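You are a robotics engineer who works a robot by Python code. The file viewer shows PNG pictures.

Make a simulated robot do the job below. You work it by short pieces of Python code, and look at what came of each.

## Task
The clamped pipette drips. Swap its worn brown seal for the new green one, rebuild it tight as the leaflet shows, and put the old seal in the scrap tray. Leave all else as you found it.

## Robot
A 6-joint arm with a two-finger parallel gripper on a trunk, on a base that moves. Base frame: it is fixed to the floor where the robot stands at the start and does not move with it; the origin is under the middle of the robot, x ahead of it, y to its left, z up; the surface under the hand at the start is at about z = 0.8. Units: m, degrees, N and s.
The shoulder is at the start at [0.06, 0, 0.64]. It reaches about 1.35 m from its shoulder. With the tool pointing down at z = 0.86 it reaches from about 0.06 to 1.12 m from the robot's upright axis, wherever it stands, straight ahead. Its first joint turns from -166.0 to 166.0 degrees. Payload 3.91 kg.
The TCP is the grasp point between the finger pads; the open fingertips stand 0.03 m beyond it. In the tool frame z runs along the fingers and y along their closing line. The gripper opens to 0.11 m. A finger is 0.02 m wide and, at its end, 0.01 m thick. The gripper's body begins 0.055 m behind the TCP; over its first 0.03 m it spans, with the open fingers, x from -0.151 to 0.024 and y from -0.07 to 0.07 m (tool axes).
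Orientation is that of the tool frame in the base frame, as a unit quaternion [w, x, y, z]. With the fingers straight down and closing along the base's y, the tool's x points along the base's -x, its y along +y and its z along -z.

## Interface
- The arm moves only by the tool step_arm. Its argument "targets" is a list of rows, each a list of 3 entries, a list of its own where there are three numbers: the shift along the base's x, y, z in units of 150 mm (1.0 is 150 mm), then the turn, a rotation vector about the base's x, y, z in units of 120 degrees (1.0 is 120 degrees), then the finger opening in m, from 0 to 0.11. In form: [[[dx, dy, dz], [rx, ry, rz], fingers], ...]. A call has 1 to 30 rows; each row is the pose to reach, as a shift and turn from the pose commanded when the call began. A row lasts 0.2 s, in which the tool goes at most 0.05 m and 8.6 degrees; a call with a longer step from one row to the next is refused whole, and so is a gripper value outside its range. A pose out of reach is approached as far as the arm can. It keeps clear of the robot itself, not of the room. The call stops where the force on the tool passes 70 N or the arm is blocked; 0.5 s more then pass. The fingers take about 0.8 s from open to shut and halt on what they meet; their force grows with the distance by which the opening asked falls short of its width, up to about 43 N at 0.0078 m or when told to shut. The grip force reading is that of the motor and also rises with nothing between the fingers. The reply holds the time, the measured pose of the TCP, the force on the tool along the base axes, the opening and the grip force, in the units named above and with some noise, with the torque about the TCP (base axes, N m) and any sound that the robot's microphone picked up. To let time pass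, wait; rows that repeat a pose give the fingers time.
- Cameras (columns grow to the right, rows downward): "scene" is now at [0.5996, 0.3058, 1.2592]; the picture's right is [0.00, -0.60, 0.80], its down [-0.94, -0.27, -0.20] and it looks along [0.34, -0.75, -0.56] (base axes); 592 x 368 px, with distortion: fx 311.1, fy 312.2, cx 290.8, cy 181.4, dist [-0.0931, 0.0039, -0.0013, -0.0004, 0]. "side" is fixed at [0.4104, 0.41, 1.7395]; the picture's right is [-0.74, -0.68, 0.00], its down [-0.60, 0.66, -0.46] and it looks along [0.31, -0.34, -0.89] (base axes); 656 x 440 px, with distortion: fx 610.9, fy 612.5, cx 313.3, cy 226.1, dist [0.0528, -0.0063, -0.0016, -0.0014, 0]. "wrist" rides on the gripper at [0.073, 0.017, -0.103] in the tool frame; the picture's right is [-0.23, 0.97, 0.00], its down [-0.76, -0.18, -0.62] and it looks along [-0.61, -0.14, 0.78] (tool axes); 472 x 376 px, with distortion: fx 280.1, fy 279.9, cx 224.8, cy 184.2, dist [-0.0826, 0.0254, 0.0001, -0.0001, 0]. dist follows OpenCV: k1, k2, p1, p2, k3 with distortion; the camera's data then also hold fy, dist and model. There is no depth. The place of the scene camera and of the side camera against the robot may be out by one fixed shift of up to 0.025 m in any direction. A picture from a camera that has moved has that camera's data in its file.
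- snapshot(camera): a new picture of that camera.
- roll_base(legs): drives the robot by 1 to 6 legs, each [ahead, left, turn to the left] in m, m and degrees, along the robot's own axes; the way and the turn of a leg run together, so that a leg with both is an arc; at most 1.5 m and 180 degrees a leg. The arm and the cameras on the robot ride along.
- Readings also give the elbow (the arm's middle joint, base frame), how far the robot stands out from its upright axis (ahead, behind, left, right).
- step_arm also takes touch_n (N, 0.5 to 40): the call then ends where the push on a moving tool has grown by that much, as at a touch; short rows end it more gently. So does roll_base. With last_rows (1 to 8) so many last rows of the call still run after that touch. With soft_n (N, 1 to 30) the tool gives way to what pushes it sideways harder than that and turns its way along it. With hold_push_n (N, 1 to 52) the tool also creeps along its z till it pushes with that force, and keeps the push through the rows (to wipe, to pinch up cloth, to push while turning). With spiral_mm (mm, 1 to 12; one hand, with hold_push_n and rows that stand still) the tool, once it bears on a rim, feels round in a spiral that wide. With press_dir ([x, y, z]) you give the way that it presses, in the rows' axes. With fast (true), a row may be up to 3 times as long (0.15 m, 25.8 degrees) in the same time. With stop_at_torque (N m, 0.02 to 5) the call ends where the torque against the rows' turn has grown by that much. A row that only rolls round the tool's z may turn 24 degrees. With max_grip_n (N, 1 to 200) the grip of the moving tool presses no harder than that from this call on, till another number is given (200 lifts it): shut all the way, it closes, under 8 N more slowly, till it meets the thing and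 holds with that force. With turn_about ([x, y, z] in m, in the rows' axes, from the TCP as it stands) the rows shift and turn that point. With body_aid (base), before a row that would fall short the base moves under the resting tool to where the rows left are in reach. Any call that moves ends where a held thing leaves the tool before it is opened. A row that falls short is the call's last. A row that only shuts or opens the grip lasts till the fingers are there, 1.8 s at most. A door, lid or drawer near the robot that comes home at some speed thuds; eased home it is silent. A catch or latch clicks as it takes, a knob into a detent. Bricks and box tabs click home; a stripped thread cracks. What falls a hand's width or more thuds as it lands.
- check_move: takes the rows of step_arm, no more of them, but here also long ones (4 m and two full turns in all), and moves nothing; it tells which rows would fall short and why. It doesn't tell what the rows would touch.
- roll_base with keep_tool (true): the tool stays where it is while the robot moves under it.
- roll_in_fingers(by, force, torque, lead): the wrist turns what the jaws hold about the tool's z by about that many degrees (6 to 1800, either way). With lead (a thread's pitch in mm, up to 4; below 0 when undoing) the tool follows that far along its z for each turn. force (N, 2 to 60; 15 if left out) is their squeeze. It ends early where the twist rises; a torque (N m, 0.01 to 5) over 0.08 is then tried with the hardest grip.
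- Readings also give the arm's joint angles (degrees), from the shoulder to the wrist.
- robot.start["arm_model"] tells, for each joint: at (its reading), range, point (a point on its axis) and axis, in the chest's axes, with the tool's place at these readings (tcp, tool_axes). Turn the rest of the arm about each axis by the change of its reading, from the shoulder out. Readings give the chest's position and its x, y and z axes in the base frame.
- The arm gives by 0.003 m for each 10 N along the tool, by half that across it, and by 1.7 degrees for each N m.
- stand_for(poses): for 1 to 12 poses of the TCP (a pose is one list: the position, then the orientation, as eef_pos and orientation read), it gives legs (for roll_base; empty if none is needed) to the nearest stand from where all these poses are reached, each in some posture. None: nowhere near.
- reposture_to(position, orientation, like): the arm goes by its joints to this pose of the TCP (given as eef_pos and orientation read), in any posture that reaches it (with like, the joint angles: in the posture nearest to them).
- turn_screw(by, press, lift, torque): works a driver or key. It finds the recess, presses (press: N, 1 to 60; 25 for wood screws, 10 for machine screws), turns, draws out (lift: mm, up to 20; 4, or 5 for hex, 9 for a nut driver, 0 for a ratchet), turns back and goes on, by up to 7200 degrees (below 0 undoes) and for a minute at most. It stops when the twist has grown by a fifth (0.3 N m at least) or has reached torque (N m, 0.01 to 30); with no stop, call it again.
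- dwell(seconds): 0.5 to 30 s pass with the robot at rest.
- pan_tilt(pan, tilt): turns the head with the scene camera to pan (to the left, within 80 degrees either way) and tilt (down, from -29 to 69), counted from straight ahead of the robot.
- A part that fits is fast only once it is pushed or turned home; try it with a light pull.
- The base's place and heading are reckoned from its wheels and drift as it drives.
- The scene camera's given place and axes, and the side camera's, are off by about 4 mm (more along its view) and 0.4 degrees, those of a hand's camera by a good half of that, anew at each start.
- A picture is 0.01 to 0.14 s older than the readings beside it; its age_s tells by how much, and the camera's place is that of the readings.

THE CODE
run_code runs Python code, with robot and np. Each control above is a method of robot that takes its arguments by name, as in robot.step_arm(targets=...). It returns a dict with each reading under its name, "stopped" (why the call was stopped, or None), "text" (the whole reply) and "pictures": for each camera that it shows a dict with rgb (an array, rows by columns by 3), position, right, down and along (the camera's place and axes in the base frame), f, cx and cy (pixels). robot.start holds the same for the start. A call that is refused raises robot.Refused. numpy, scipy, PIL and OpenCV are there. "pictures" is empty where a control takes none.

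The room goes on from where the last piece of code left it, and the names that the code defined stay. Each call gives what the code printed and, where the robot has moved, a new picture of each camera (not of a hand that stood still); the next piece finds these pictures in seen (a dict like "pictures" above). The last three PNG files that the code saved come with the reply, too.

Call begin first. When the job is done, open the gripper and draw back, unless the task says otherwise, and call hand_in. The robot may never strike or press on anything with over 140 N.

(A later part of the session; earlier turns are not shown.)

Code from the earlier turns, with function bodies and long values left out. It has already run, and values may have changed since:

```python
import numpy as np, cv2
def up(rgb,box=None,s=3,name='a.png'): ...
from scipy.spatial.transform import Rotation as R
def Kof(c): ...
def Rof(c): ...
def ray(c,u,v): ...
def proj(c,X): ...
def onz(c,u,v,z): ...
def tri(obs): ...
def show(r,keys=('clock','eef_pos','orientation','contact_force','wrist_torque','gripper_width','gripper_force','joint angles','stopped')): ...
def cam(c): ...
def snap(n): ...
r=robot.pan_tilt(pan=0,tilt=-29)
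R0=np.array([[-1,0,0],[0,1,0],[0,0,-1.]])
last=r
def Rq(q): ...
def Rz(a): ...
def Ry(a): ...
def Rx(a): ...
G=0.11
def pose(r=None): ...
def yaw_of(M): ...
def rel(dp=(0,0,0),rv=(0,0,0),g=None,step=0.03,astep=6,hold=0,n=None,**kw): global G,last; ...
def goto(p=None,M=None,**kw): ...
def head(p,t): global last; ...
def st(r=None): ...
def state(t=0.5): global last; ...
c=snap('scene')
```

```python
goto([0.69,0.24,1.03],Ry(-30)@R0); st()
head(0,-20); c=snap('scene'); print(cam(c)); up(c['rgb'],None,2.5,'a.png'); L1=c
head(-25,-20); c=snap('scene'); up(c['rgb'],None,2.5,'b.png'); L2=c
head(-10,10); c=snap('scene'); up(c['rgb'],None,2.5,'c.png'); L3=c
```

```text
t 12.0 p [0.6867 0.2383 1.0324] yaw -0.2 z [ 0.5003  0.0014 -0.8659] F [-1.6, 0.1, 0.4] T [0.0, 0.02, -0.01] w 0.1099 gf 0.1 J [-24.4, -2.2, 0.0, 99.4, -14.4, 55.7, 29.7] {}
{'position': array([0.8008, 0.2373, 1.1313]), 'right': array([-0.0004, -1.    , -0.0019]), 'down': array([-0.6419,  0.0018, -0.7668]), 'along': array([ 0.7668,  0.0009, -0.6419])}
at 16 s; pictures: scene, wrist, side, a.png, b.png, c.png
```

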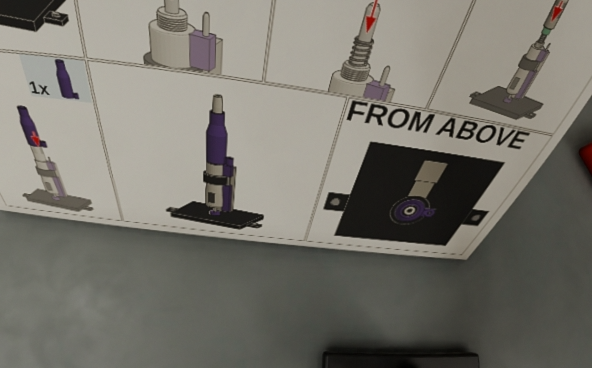

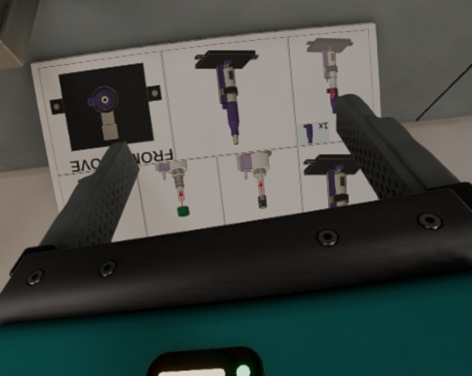

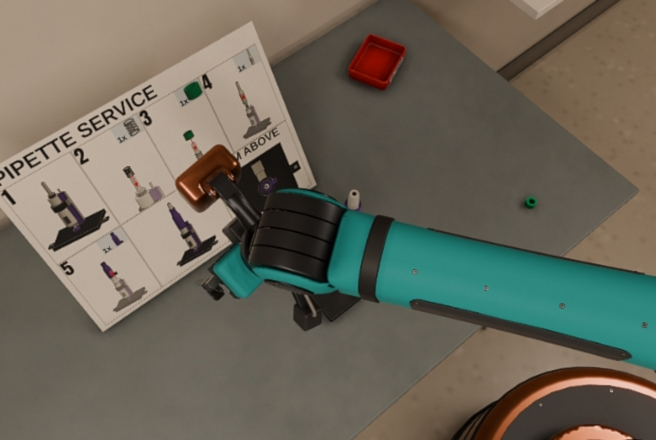

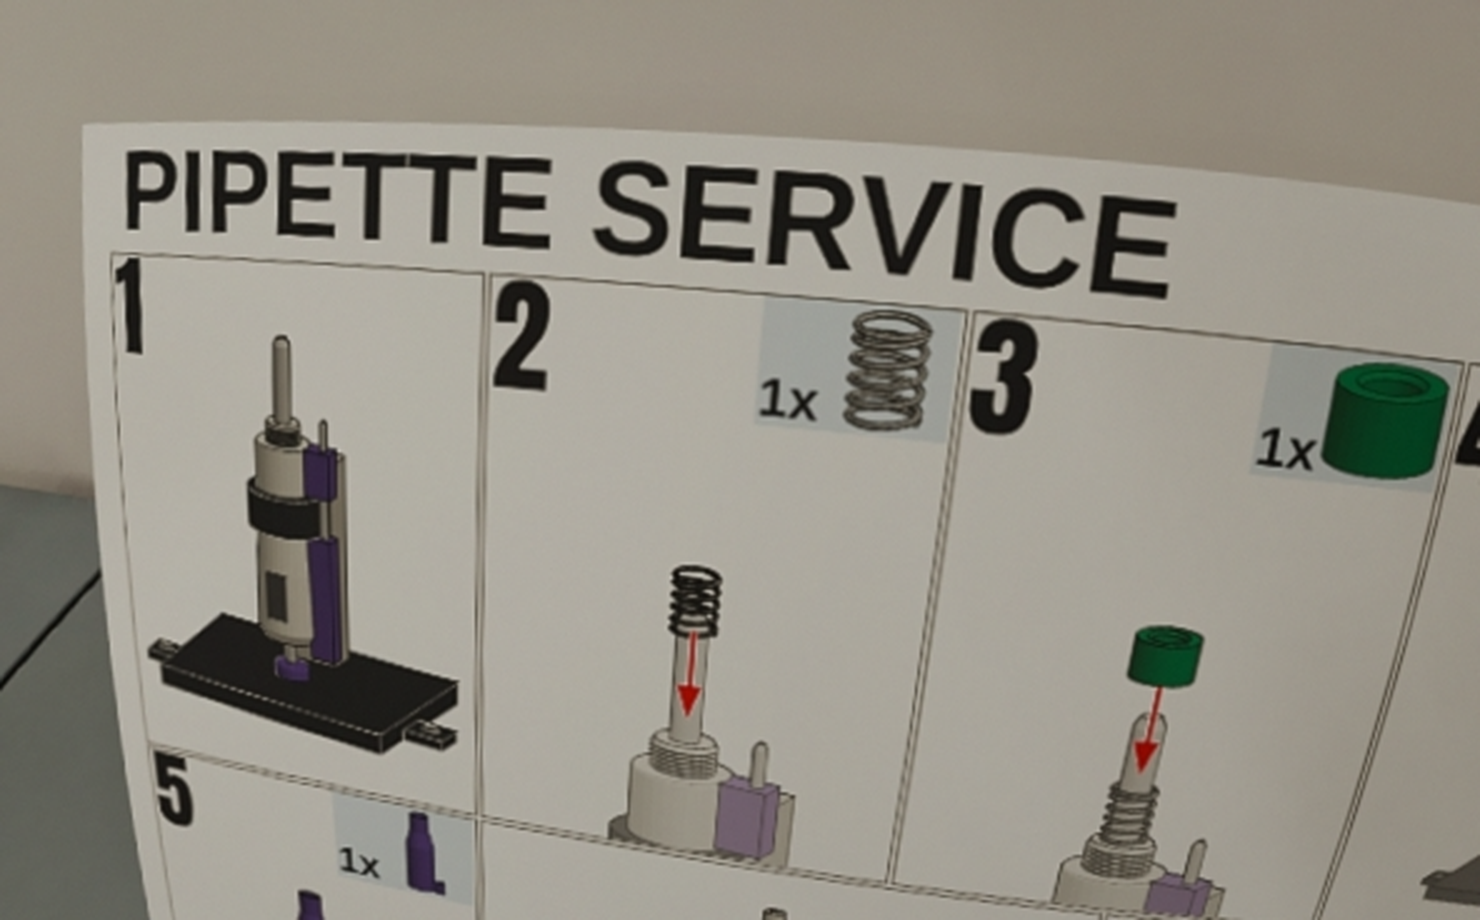

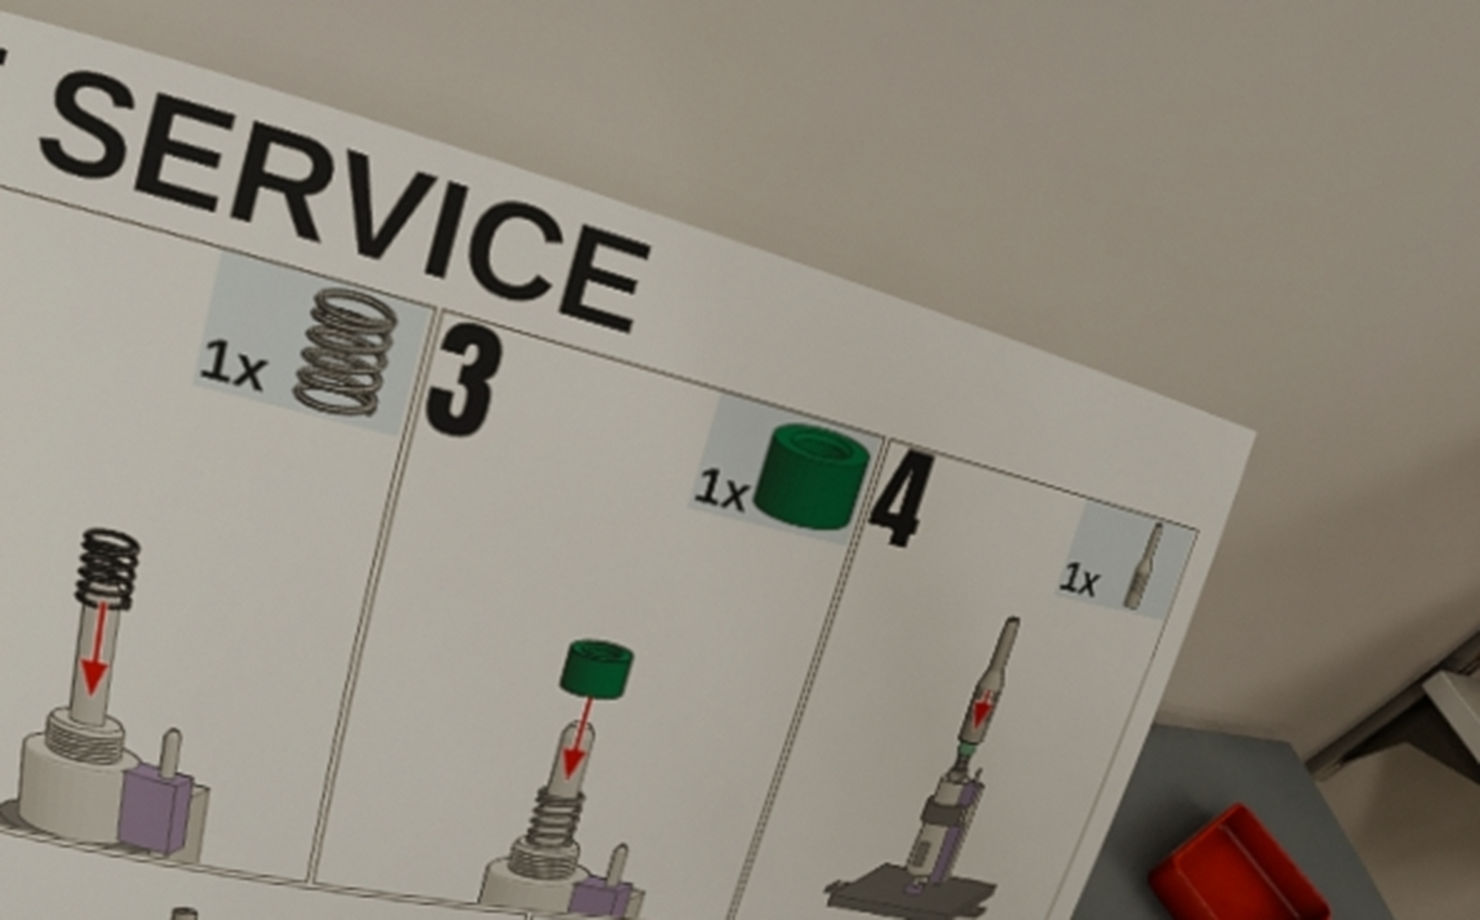

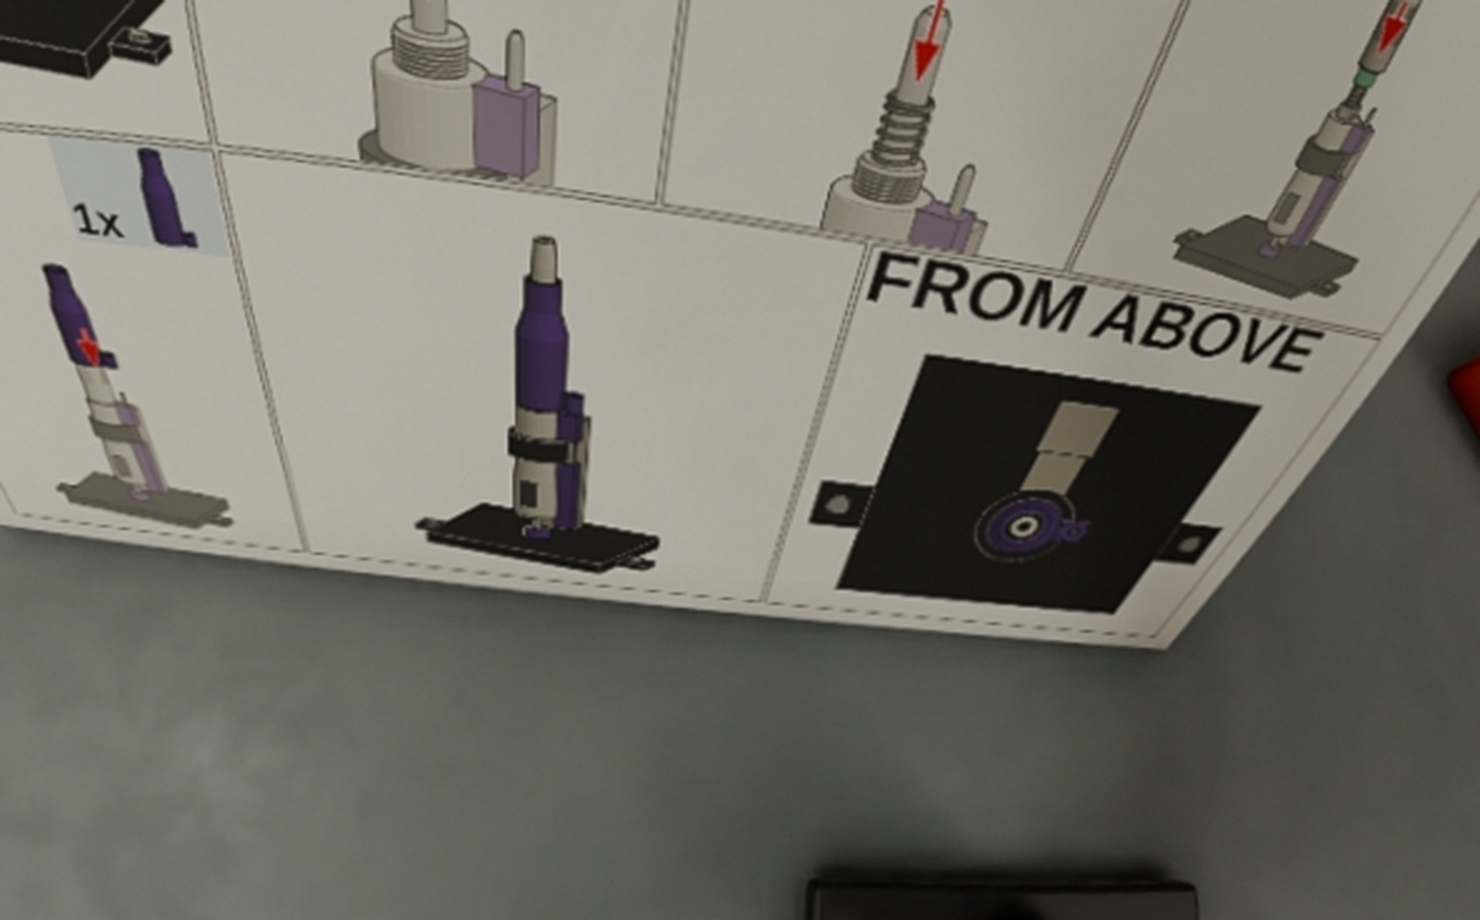

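```python
head(0,-20)
goto([0.58,0.25,1.19],R0,hold=2); st()
V=[]
def view(tag=None):
    d={'p':pose()[0],'M':pose()[1],'wrist':snap('wrist'),'scene':snap('scene')}
    return d
goto([0.63,0.09,1.17],R0,hold=3); st()
head(0,20)
V.append(view())
up(V[0]['wrist']['rgb'],None,2.5,'a.png'); up(V[0]['scene']['rgb'],None,2.5,'b.png')
```

```text
t 19.0 p [0.5814 0.2489 1.1892] yaw 0.1 z [ 0.004  0.    -1.   ] F [-1.26, 0.22, 0.53] T [0.0, -0.02, 0.01] w 0.1099 gf 0.1 J [-25.6, 0.3, 0.0, 77.1, -0.1, 102.2, 25.5] {}
t 20.9 p [0.6327 0.0928 1.1703] yaw -0.0 z [-0.002 -0.002 -1.   ] F [0.33, -0.9, -0.01] T [0.0, 0.0, 0.01] w 0.1099 gf 0.0 J [-9.3, 0.0, 0.0, 79.5, -0.1, 100.4, 9.2] {}
at 22 s; pictures: scene, wrist, side, a.png, b.png
```

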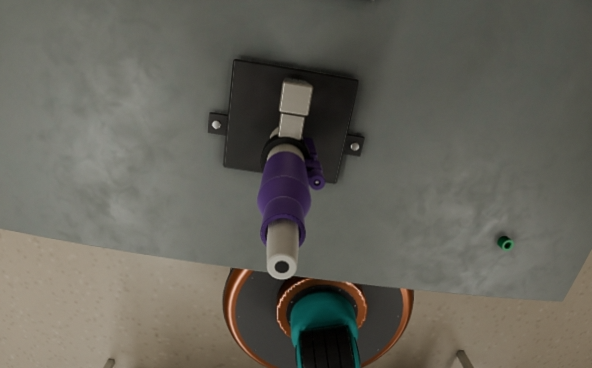

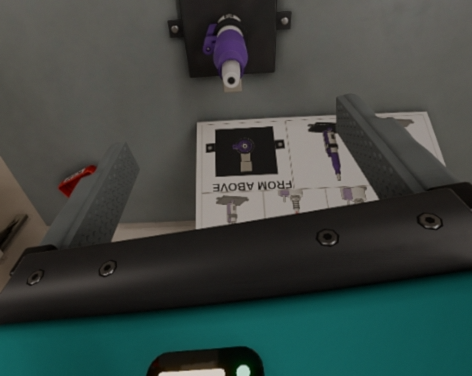

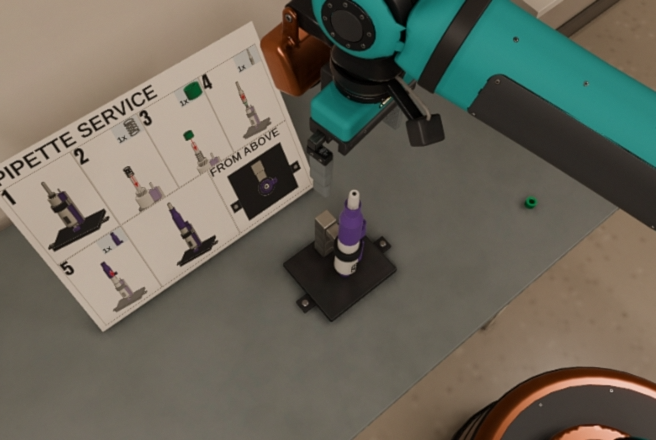

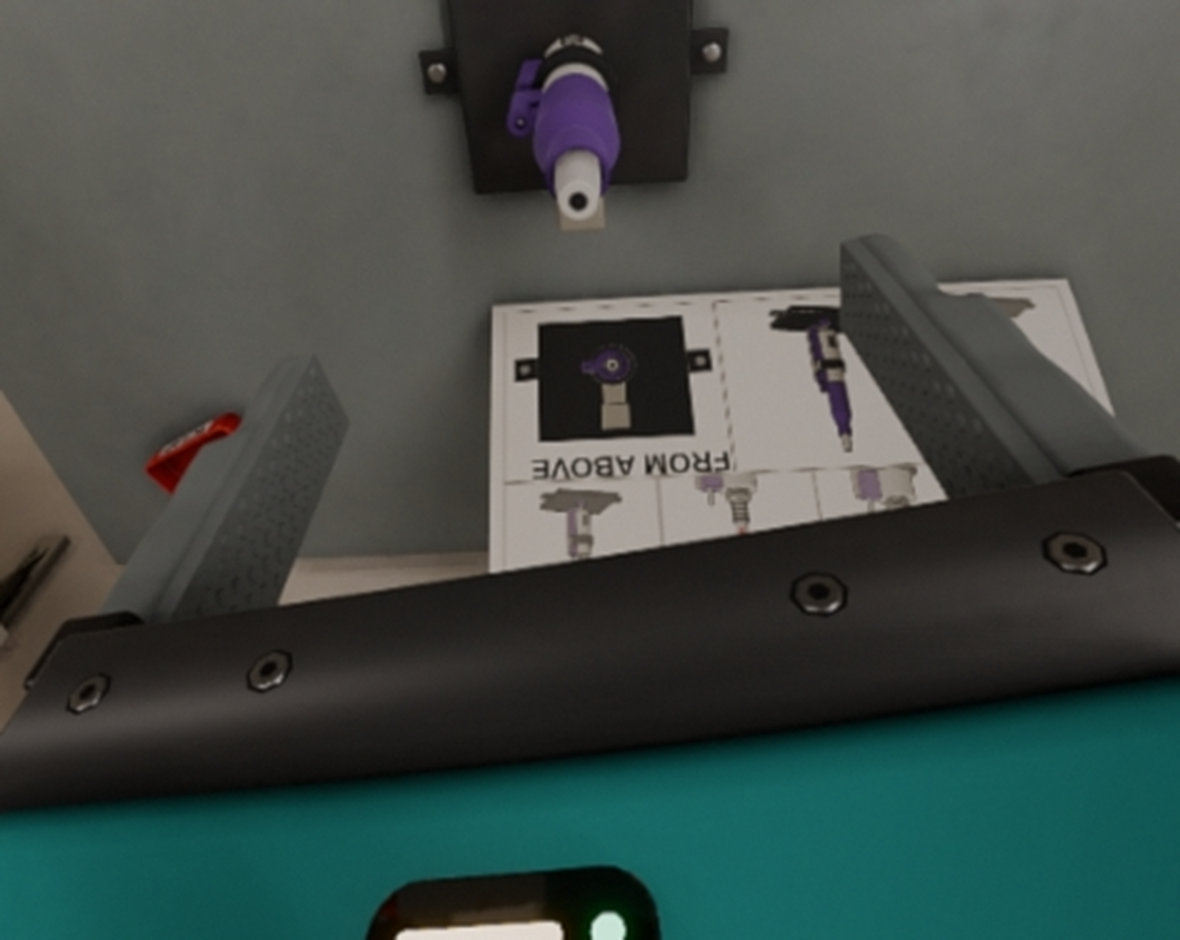

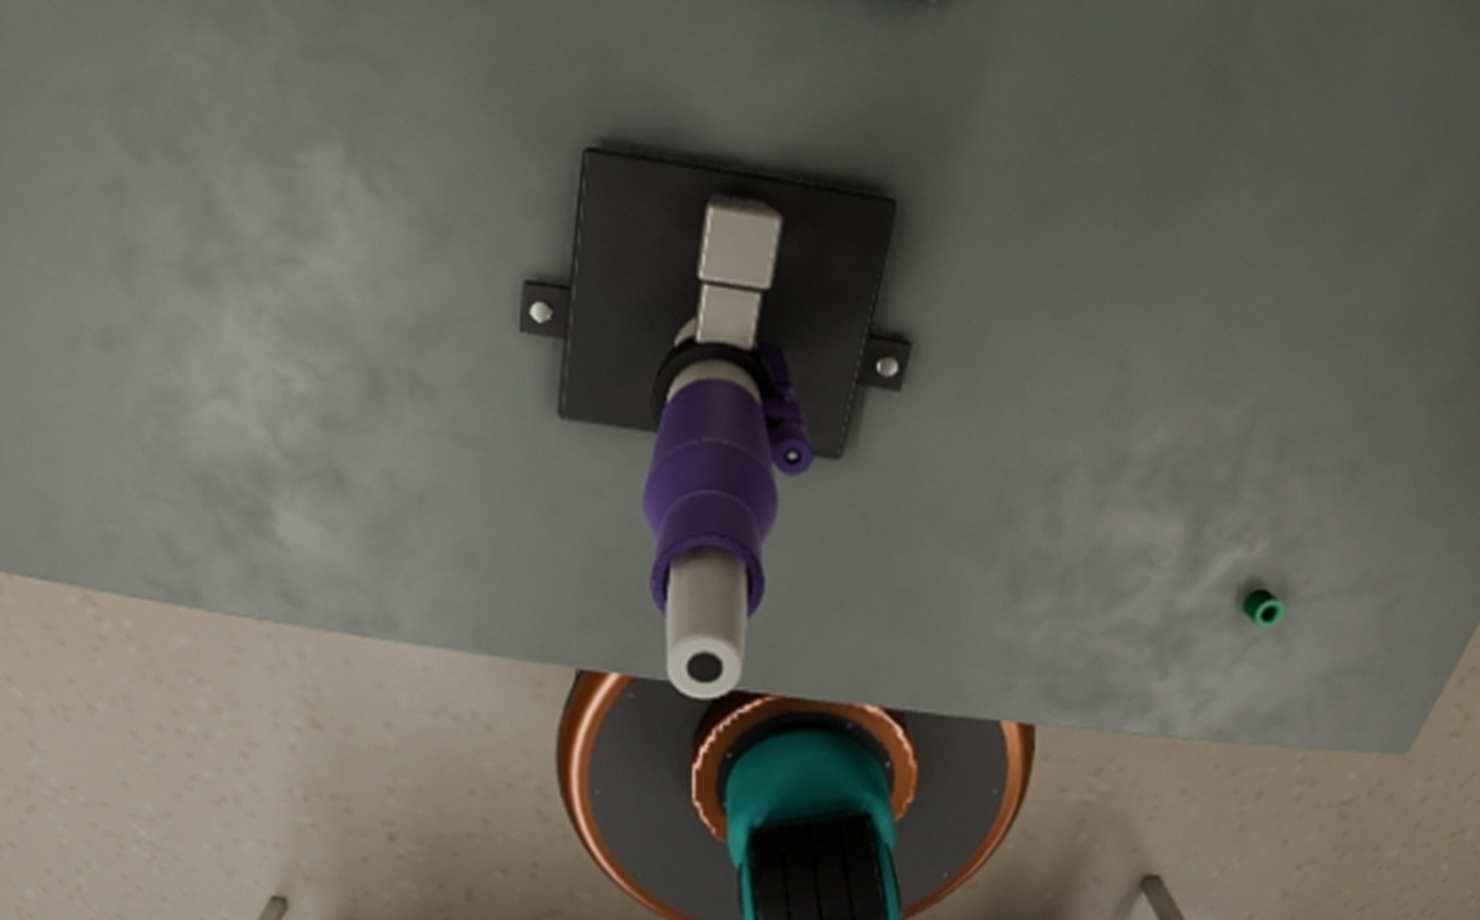

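```python
def settle(p,M,tol=0.0006,it=2,**kw):
    goto(p,M,hold=2,**kw)
    for i in range(it):
        p1,M1=pose()
        if np.linalg.norm(p1-p)<tol and np.degrees(R.from_matrix(M@M1.T).magnitude())<0.25: break
        goto(p,M,hold=2)
    return last
for p,y in [([0.63,0.09,1.13],0),([0.63,0.09,1.13],60),([0.63,0.09,1.14],120),([0.66,0.11,1.20],90),([0.60,0.06,1.22],20),([0.63,0.09,1.13],-60),([0.63,0.09,1.14],-120),([0.65,0.06,1.19],-80),([0.67,0.12,1.15],-10)]:
    goto(p,Rz(y)@R0,hold=3,astep=8); state(0.5); st(); V.append(view())
def sheet(ims,cols,name,s=1):
    h=max(i.shape[0] for i in ims); w=max(i.shape[1] for i in ims); rows=int(np.ceil(len(ims)/cols))
    S=np.zeros((rows*h,cols*w,3),np.uint8)
    for k,i in enumerate(ims): S[k//cols*h:k//cols*h+i.shape[0],k%cols*w:k%cols*w+i.shape[1]]=i
    up(S,None,s,name)
sheet([v['wrist']['rgb'] for v in V],4,'a.png'); sheet([v['scene']['rgb'] for v in V],3,'b.png')
```

```text
t 23.9 p [0.6308 0.0885 1.1294] yaw -0.0 z [-0.002 -0.002 -1.   ] F [0.27, -0.26, 0.16] T [0.01, -0.03, 0.01] w 0.1099 gf 0.1 J [-8.9, -1.2, 0.0, 85.2, -0.2, 96.0, 8.9] {}
t 26.7 p [0.6267 0.0888 1.1308] yaw 59.8 z [ 0.0007  0.0027 -1.    ] F [0.36, 0.3, 0.18] T [0.02, -0.01, 0.01] w 0.1099 gf 0.0 J [-9.0, -1.5, 0.0, 85.5, 0.1, 95.8, -50.9] {}
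t 29.5 p [0.6305 0.0904 1.1392] yaw 120.2 z [-0.0017  0.001  -1.    ] F [0.52, 0.25, -0.1] T [0.01, 0.01, -0.03] w 0.1099 gf 0.1 J [-9.0, -0.9, 0.0, 83.7, 0.0, 97.0, -111.0] {}
t 31.5 p [0.6597 0.11   1.2008] yaw 89.8 z [-0.0057  0.0028 -1.    ] F [0.34, 0.21, -0.26] T [0.01, 0.01, 0.01] w 0.1099 gf 0.0 J [-10.4, 4.0, 0.0, 71.6, 0.0, 104.5, -79.6] {}
t 34.5 p [0.5995 0.0608 1.2213] yaw 20.3 z [-0.0029 -0.0066 -1.    ] F [-0.21, -0.05, 0.44] T [0.02, 0.01, 0.06] w 0.1099 gf 0.1 J [-6.5, -1.9, 0.0, 76.0, -0.3, 105.9, -13.9] {}
t 37.9 p [0.6295 0.0887 1.1281] yaw -60.3 z [-0.0055 -0.0015 -1.    ] F [-0.07, -0.07, 0.08] T [0.01, -0.01, 0.0] w 0.1099 gf 0.0 J [-8.9, -1.1, 0.0, 85.3, 0.0, 95.8, 69.2] {}
t 40.7 p [0.6296 0.0895 1.1391] yaw -119.7 z [ 0.0065 -0.0032 -1.    ] F [-0.61, -0.08, 0.27] T [-0.01, 0.0, -0.02] w 0.1099 gf 0.2 J [-9.1, -1.0, 0.0, 83.9, -0.2, 96.6, 128.8] {}
t 42.9 p [0.6499 0.0609 1.192 ] yaw -80.2 z [-0.0015  0.0013 -1.    ] F [-0.01, -0.25, -0.03] T [0.0, -0.02, 0.0] w 0.1099 gf 0.1 J [-5.9, 2.0, 0.0, 74.9, 0.0, 102.8, 86.0] {}
t 46.0 p [0.6718 0.1181 1.1479] yaw -9.9 z [ 0.0005  0.006  -1.    ] F [-0.32, 0.13, -0.08] T [-0.05, 0.02, -0.03] w 0.1099 gf 0.1 J [-11.0, 3.7, 0.0, 77.7, 0.3, 98.4, 21.0] {}
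at 46 s; pictures: scene, wrist, side, a.png, b.png
```

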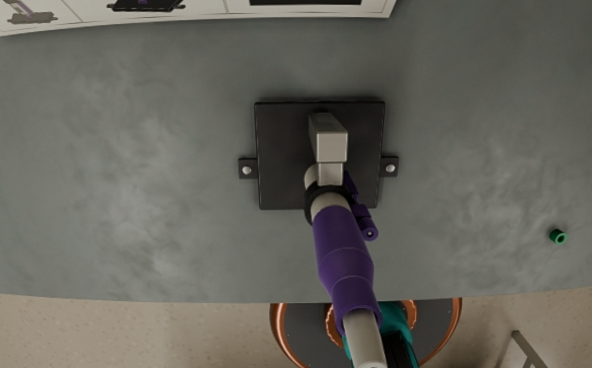

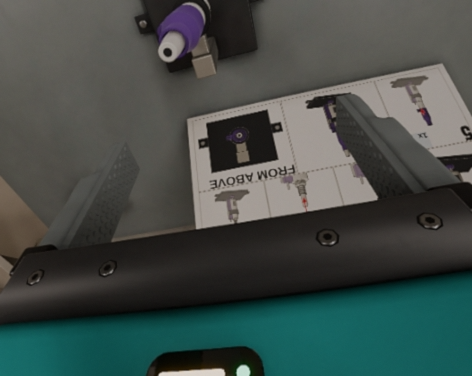

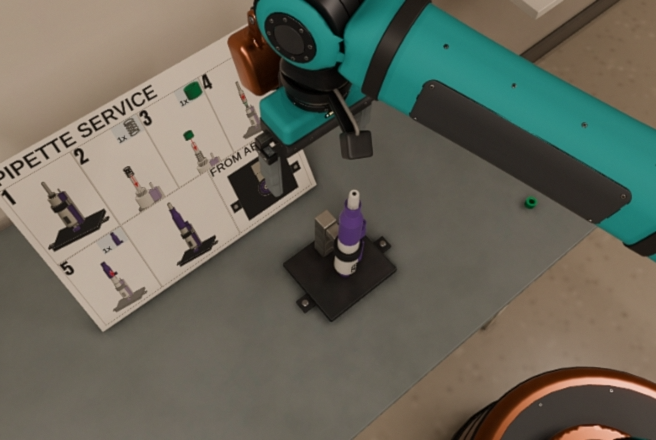

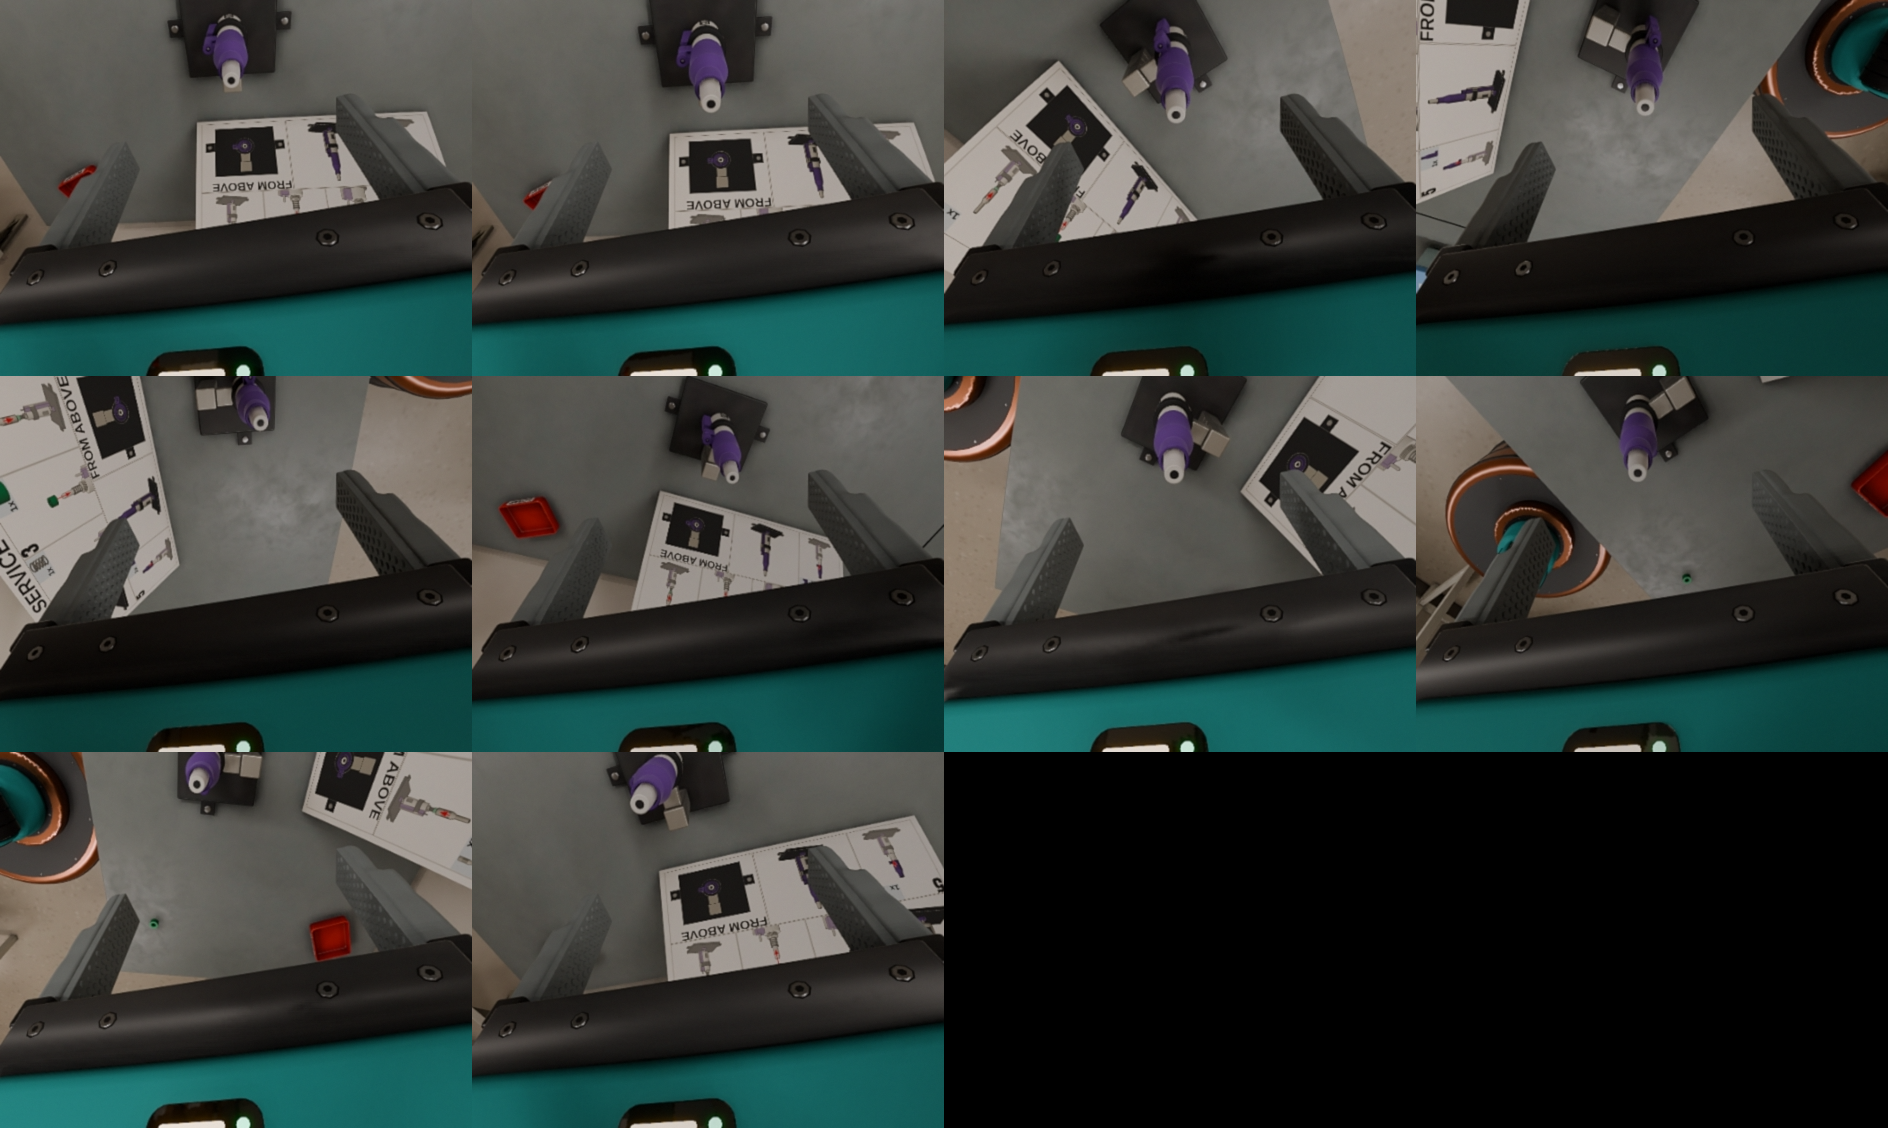

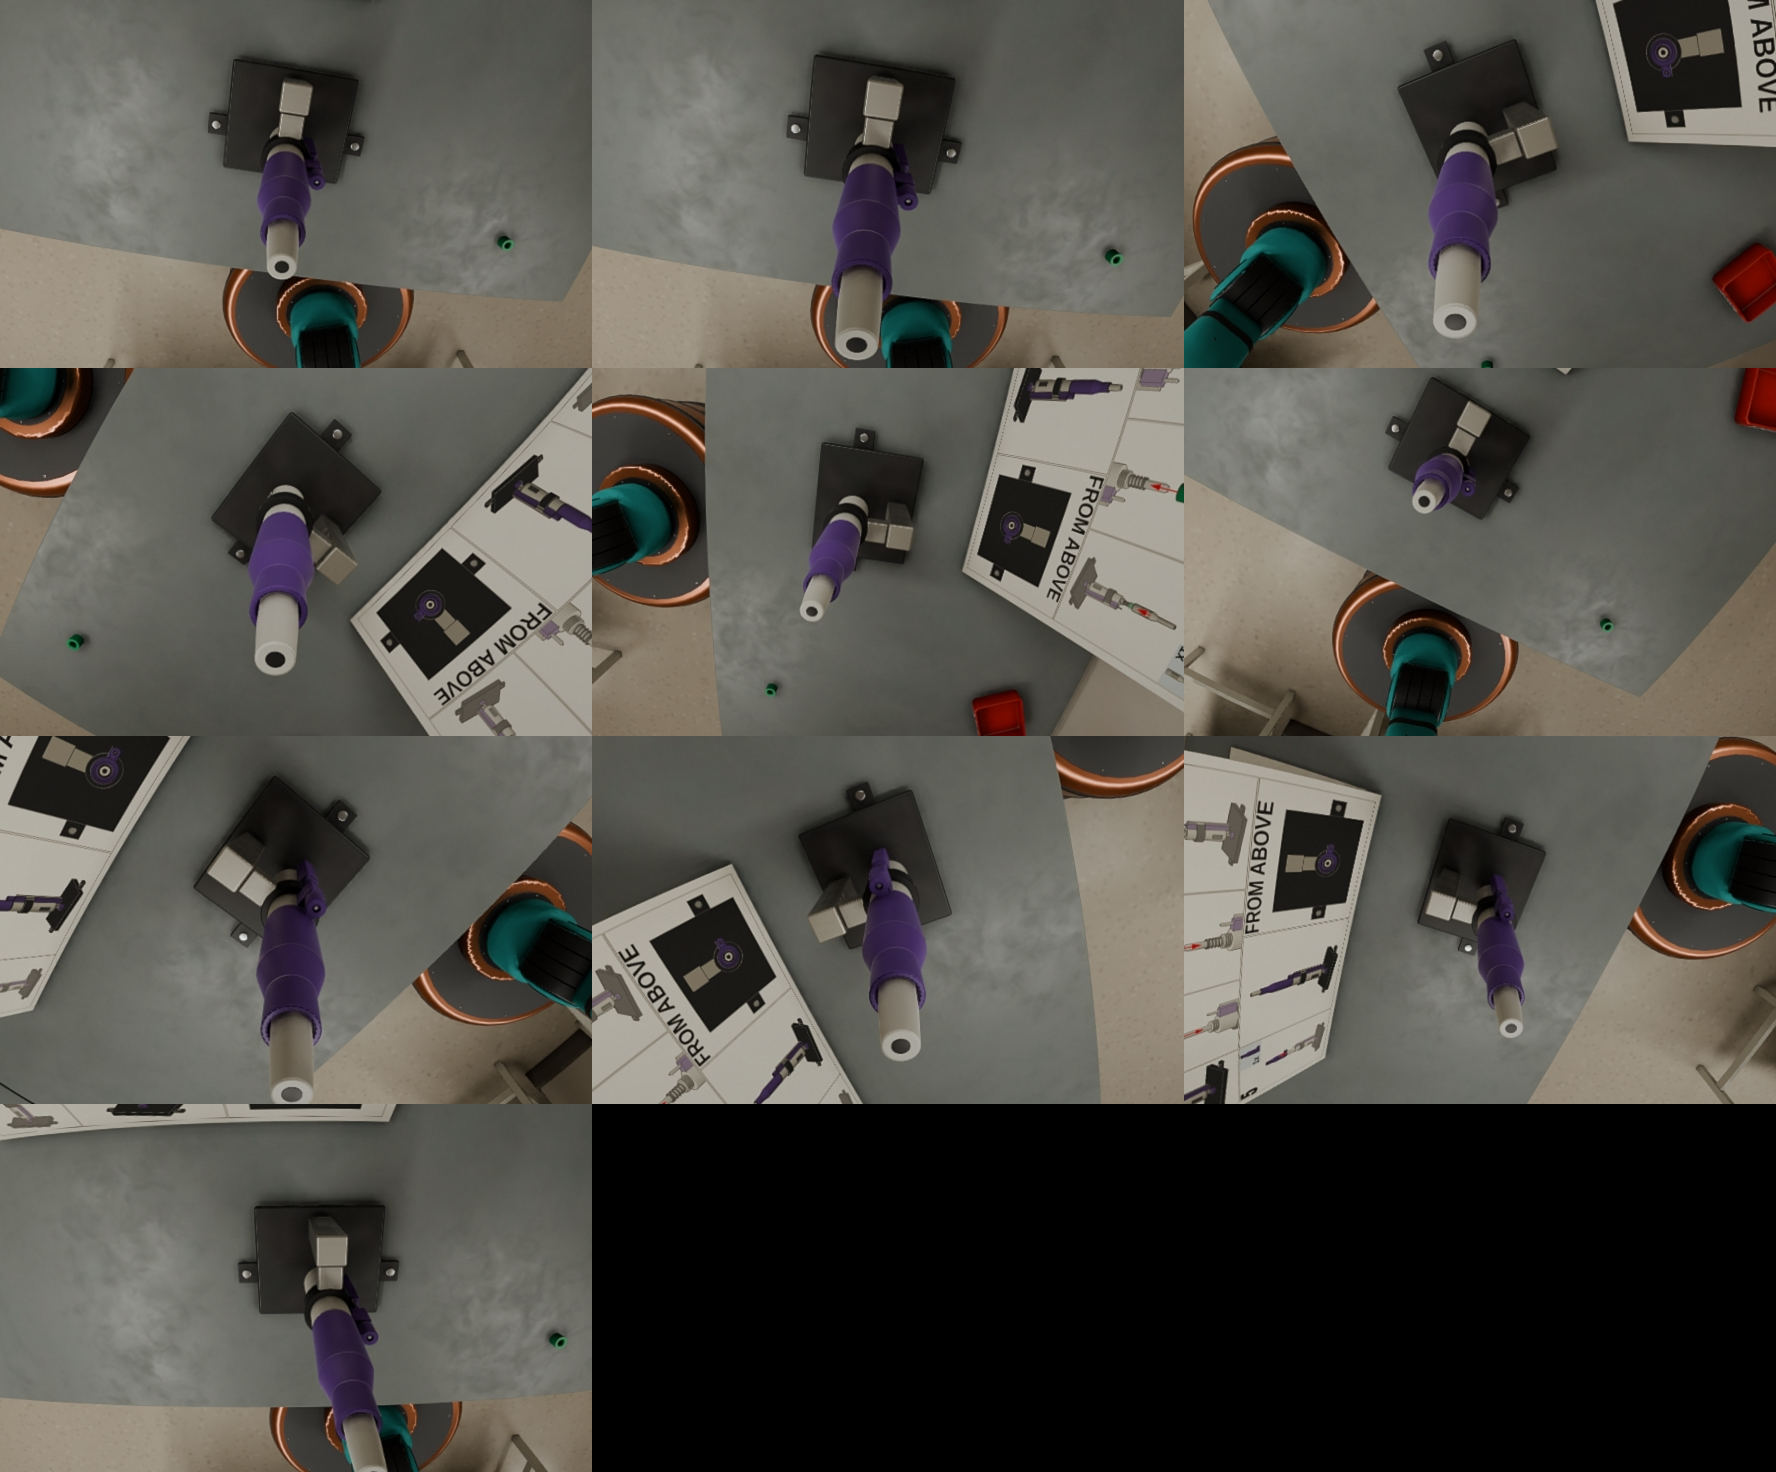

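```python
from scipy.optimize import least_squares
from scipy import ndimage as ndi
for v in V[:4]:
    for n in('wrist','scene'):
        c=v[n]; print(n,v['M'].T@(c['position']-v['p']), v['M'].T@c['along'])
OW={0:dict(tip=(231,80),bL=(284,20),bR=(174,29)),1:dict(tip=(238,103),bL=(294,26),bR=(173,35)),2:dict(tip=(231,114),bL=(260,84)),3:dict(tip=(228,106),bL=(204,85)),4:dict(tip=(260,46),bL=(245,63)),5:dict(tip=(260,102),bL=(292,59),bR=(199,30)),6:dict(tip=(230,98),bR=(203,81)),7:dict(tip=(221,97),bR=(252,77),seal=(271,202)),8:dict(tip=(196,32),bR=(207,57),seal=(154,171)),9:dict(tip=(167,52),bR=(142,23))}
OS={0:dict(tip=(281,266),bL=(216,124),bR=(355,146),seal=(507,244),pin=(317,182)),1:dict(tip=(264,344),bL=(203,128),bR=(359,153),seal=(524,259),pin=(316,201)),2:dict(tip=(271,321),bL=(254,55)),3:dict(tip=(275,291),bL=(337,66),bR=(240,185),seal=(74,275)),4:dict(tip=(219,243),bL=(271,69),seal=(178,322)),5:dict(tip=(240,133),bL=(211,60),bR=(324,124),seal=(424,257),pin=(285,118)),6:dict(tip=(291,358),bR=(343,79),bL=(243,201),pin=(316,173)),7:dict(tip=(309,310),bR=(269,59),pin=(287,150)),8:dict(tip=(327,292),bR=(328,92),bL=(284,211),pin=(321,178)),9:dict(bL=(247,170),bR=(390,167),seal=(559,237),pin=(370,233))}
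def refine(rgb,uv,kind):
    a=np.asarray(rgb).astype(float); g=a.mean(2); u,v=uv; r=14
    y0,x0=max(0,v-r),max(0,u-r); w=g[y0:v+r+1,x0:u+r+1]
    if kind=='tip':
        lo=g[v-1:v+2,u-1:u+2].min(); hi=np.percentile(w,85); m=w<(lo+hi)/2
    elif kind=='seal':
        s=a[y0:v+r+1,x0:u+r+1]; m=ndi.binary_fill_holes((s[...,1]-s[...,0])>20)
    elif kind=='pin':
        y0,x0=v-2,u-2; w=g[y0:v+3,x0:u+3]; w=np.clip(w-(w.max()+np.median(w))/2,0,None); cy,cx=ndi.center_of_mass(w); return (cx+x0,cy+y0)
    else:
        hi=g[v-2:v+3,u-2:u+3].max(); lo=np.percentile(w[r-7:r+8,r-7:r+8],25); m=ndi.binary_fill_holes(w>lo+0.3*(min(hi,130)-lo))
    l,n=ndi.label(m); k=l[v-y0,u-x0]
    if k==0 or (l==k).sum()>500: return (float(u),float(v))
    cy,cx=ndi.center_of_mass(l==k); return (cx+x0,cy+y0)
OBS=[]
for n,O in(('wrist',OW),('scene',OS)):
    for i,d in O.items():
        for k,uv in d.items():
            q=refine(V[i][n]['rgb'],uv,k)
            if np.hypot(q[0]-uv[0],q[1]-uv[1])>2: print('far',n,i,k,uv,q); q=uv
            OBS.append((n,i,k,q))
names=['tip','bL','bR','seal','pin']
def corr(c,x):
    Rc=Rof(c); d=dict(c); d['position']=c['position']+Rc@x[:3]; R2=Rc@R.from_rotvec(x[3:6]).as_matrix()
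    d['right'],d['down'],d['along']=R2.T; return d
def res(x):
    out=[]
    for n,i,k,q in OBS:
        c=corr(V[i][n],x[0:6] if n=='wrist' else x[6:12]); j=names.index(k)
        out+=list((proj(c,x[12+3*j:15+3*j])[0]-q)*(1 if k in('tip',) else 0.6))
    out+=list(x[0:3]/0.003*0.3)+list(x[3:6]/0.005*0.3)+list(x[6:9]/0.015*0.3)+list(x[9:12]/0.008*0.3)
    return np.array(out)
x0=np.r_[np.zeros(12),[0.63,0.09,1.07],[0.646,0.17,0.81],[0.63,0.0,0.81],[0.48,-0.22,0.81],[0.63,0.06,0.97]]
s=least_squares(res,x0,x_scale=0.01); X=s.x
print('wrist',X[:6],'scene',X[6:12]); 
for j,k in enumerate(names): print(k,X[12+3*j:15+3*j])
rr=res(X)[:-12].reshape(-1,2); print('rms',np.sqrt((rr**2).mean()))
for o,e in zip(OBS,rr):
    if o[2]=='tip' or abs(e).max()>0.8: print(o[:3],e)
CW,CS=X[:6].copy(),X[6:12].copy()
```

```text
wrist [ 0.0739  0.0167 -0.1048] [-0.6073 -0.1419  0.7817]
scene [-0.0683  0.0001 -0.0122] [ 0.3412 -0.0003  0.94  ]
wrist [ 0.0751  0.0175 -0.1035] [-0.6072 -0.143   0.7816]
scene [-0.0676  0.0006 -0.0127] [ 0.3414 -0.0003  0.9399]
wrist [ 0.073   0.0174 -0.1042] [-0.6069 -0.1413  0.7822]
scene [-0.0692  0.0006 -0.0118] [ 0.3428 -0.0001  0.9395]
wrist [ 0.0744  0.0163 -0.1046] [-0.6062 -0.1418  0.7824]
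scene [-0.0687 -0.0006 -0.0128] [0.3427 0.0018 0.9394]
far scene 1 seal (524, 259) (np.float64(522.025), np.float64(258.085))
far scene 5 pin (285, 118) (np.float64(283.0), np.float64(120.0))
wrist [-0.003   0.0019 -0.0047 -0.0067  0.0051 -0.0126] scene [ 0.0015 -0.0041  0.0184  0.001   0.0044  0.0016]
tip [0.6261 0.0947 1.0607]
bL [0.6384 0.1764 0.8053]
bR [0.6128 0.0136 0.8062]
seal [ 0.4743 -0.2145  0.8061]
pin [0.6218 0.0714 0.953 ]
rms 1.3769277600914893
('wrist', 0, 'tip') [-0.8296 -2.801 ]
('wrist', 1, 'tip') [-1.3699 -2.334 ]
('wrist', 2, 'tip') [ 3.1746 -3.6516]
('wrist', 3, 'tip') [5.3246 2.2635]
('wrist', 3, 'bL') [1.4892 0.5035]
('wrist', 4, 'tip') [4.1264 0.149 ]
('wrist', 4, 'bL') [ 1.139  -0.3927]
('wrist', 5, 'tip') [-0.5148 -2.9621]
('wrist', 6, 'tip') [-5.5146  0.878 ]
('wrist', 6, 'bR') [-1.198   0.2805]
('wrist', 7, 'tip') [-1.3886  3.6667]
('wrist', 7, 'bR') [-0.883   1.2183]
('wrist', 7, 'seal') [-1.9289 -0.1244]
('wrist', 8, 'tip') [-0.118   5.5155]
('wrist', 8, 'bR') [-0.1729  1.3182]
('wrist', 9, 'tip') [-1.2636 -1.0354]
('scene', 0, 'tip') [-0.7137 -1.2273]
('scene', 1, 'tip') [-1.0043 -1.2231]
('scene', 1, 'seal') [-0.8044 -0.5714]
('scene', 2, 'tip') [ 2.1748 -0.7698]
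('scene', 3, 'tip') [2.9179 1.0847]
('scene', 4, 'tip') [1.5357 0.189 ]
('scene', 5, 'tip') [-0.244  -1.7102]
('scene', 5, 'pin') [-0.8616  1.4778]
('scene', 6, 'tip') [-2.613   0.3682]
('scene', 7, 'tip') [-0.9109  1.8554]
('scene', 8, 'tip') [-1.1192  0.8517]
at 46 s; pictures: none, as the robot has not moved
```

```python
def corr(c,x,sh=np.zeros(3)):
    Rc=Rof(c); d=dict(c); d['position']=c['position']+Rc@x[:3]+sh; R2=Rc@R.from_rotvec(x[3:6]).as_matrix()
    d['right'],d['down'],d['along']=R2.T; return d
def res(x):
    out=[]
    for n,i,k,q in OBS:
        c=corr(V[i][n],x[0:6]) if n=='wrist' else corr(V[i][n],x[6:12],x[27:30]); j=names.index(k)
        out+=list((proj(c,x[12+3*j:15+3*j])[0]-q)*(1 if k in('tip',) else 0.6))
    out+=list(x[0:3]/0.003*0.5)+list(x[3:6]/0.005*0.5)+list(x[6:9]/0.004*0.5)+list(x[9:12]/0.008*0.5)
    return np.array(out)
s=least_squares(res,np.r_[x0,0,0,0],x_scale=0.01); X=s.x
print('wrist',X[:6],'scene',X[6:12],'shift',X[27:]); 
cov=np.linalg.inv(s.jac.T@s.jac)*0.25; sg=np.sqrt(np.diag(cov))
for j,k in enumerate(names): print(k,X[12+3*j:15+3*j],sg[12+3*j:15+3*j])
rr=res(X)[:-12].reshape(-1,2); print('rms',np.sqrt((rr**2).mean()))
for o,e in zip(OBS,rr):
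    if o[2]=='tip' or abs(e).max()>0.8: print(o[:3],e)
CW,CS,SH=X[:6].copy(),X[6:12].copy(),X[27:].copy()
```

```text
wrist [-0.0022  0.0018  0.0012 -0.0058  0.0021 -0.005 ] scene [ 0.0014  0.0018  0.0007 -0.0022  0.0052 -0.0019] shift [ 0.004   0.0012 -0.0163]
tip [0.6293 0.0956 1.0626] [0.0001 0.0001 0.0031]
bL [0.6413 0.1771 0.8085] [0.0004 0.0005 0.0037]
bR [0.6159 0.0148 0.8085] [0.0004 0.0005 0.0037]
seal [ 0.4791 -0.2127  0.81  ] [0.0018 0.0027 0.0044]
pin [0.6258 0.0726 0.9554] [0.0003 0.0003 0.0032]
rms 0.4122225584631311
('wrist', 0, 'tip') [ 0.4841 -0.7306]
('wrist', 1, 'tip') [0.5967 0.7749]
('wrist', 2, 'tip') [ 0.0359 -0.3489]
('wrist', 3, 'tip') [-0.0673  1.4426]
('wrist', 4, 'tip') [ 0.4552 -0.6117]
('wrist', 5, 'tip') [ 0.1079 -0.7368]
('wrist', 6, 'tip') [-1.229  -0.3713]
('wrist', 7, 'tip') [-0.0207 -1.5625]
('wrist', 8, 'tip') [1.6301 1.1087]
('wrist', 9, 'tip') [-1.2052  0.5541]
('scene', 0, 'tip') [-0.146  -0.0244]
('scene', 1, 'tip') [-0.0125 -0.0428]
('scene', 1, 'seal') [-0.8832 -0.3439]
('scene', 2, 'tip') [0.0452 0.152 ]
('scene', 3, 'tip') [0.0284 0.1039]
('scene', 4, 'tip') [-0.0976 -0.0936]
('scene', 5, 'tip') [ 0.2178 -0.184 ]
('scene', 5, 'pin') [-0.7248  1.3559]
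('scene', 6, 'tip') [-0.0239 -0.0457]
('scene', 7, 'tip') [ 0.1151 -0.1285]
('scene', 8, 'tip') [-0.1137  0.1308]
at 46 s; pictures: none, as the robot has not moved
```

```python
for v in V:
    c=v['scene']; print(v['M'].T@(c['position']-v['p']), np.degrees(R.from_matrix(v['M'].T@Rof(c)).as_rotvec()))
goto([0.60,0.10,1.20],Rz(0)@R0,hold=1)
goto([0.42,0.0,1.20],Rz(90)@R0,hold=1,astep=8); st()
head(-75,0); print(last['head pan, tilt'])
c=snap('scene'); print(cam(c))
```

```text
[-0.0683  0.0001 -0.0122] [-15.6467  15.6663 -89.039 ]
[-0.0676  0.0006 -0.0127] [-15.6571  15.676  -89.0406]
[-0.0692  0.0006 -0.0118] [-15.7319  15.7304 -89.0514]
[-0.0687 -0.0006 -0.0128] [-15.7857  15.6585 -88.8676]
[-0.0683  0.0002 -0.0122] [-15.8392  15.8091 -89.1007]
[-0.0692 -0.0002 -0.0118] [-15.7711  15.6309 -89.0966]
[-0.0689  0.0012 -0.0119] [-15.8943  15.5321 -89.0169]
[-0.0675  0.0005 -0.0129] [-15.7244  15.671  -89.0074]
[-0.0691  0.0014 -0.0119] [-15.7978  15.5242 -89.0682]
[-0.0681  0.0013 -0.0129] [-15.7332  15.7314 -88.9047]
t 51.1 p [0.4187 0.0001 1.2019] yaw 90.3 z [ 0.0042 -0.0014 -1.    ] F [0.0, 0.2, 0.1] T [0.05, -0.01, 0.0] w 0.1099 gf 0.1 J [-0.1, -19.7, 0.0, 93.8, 0.0, 105.7, -90.2] {}
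[-74.9, 0.0]
{'position': array([0.5305, 0.1117, 1.302 ]), 'right': array([0.2585, 0.0015, 0.966 ]), 'down': array([ 0.0076, -1.    , -0.0005]), 'along': array([ 0.966 ,  0.0074, -0.2585])}
at 53 s; pictures: scene, wrist, side
```

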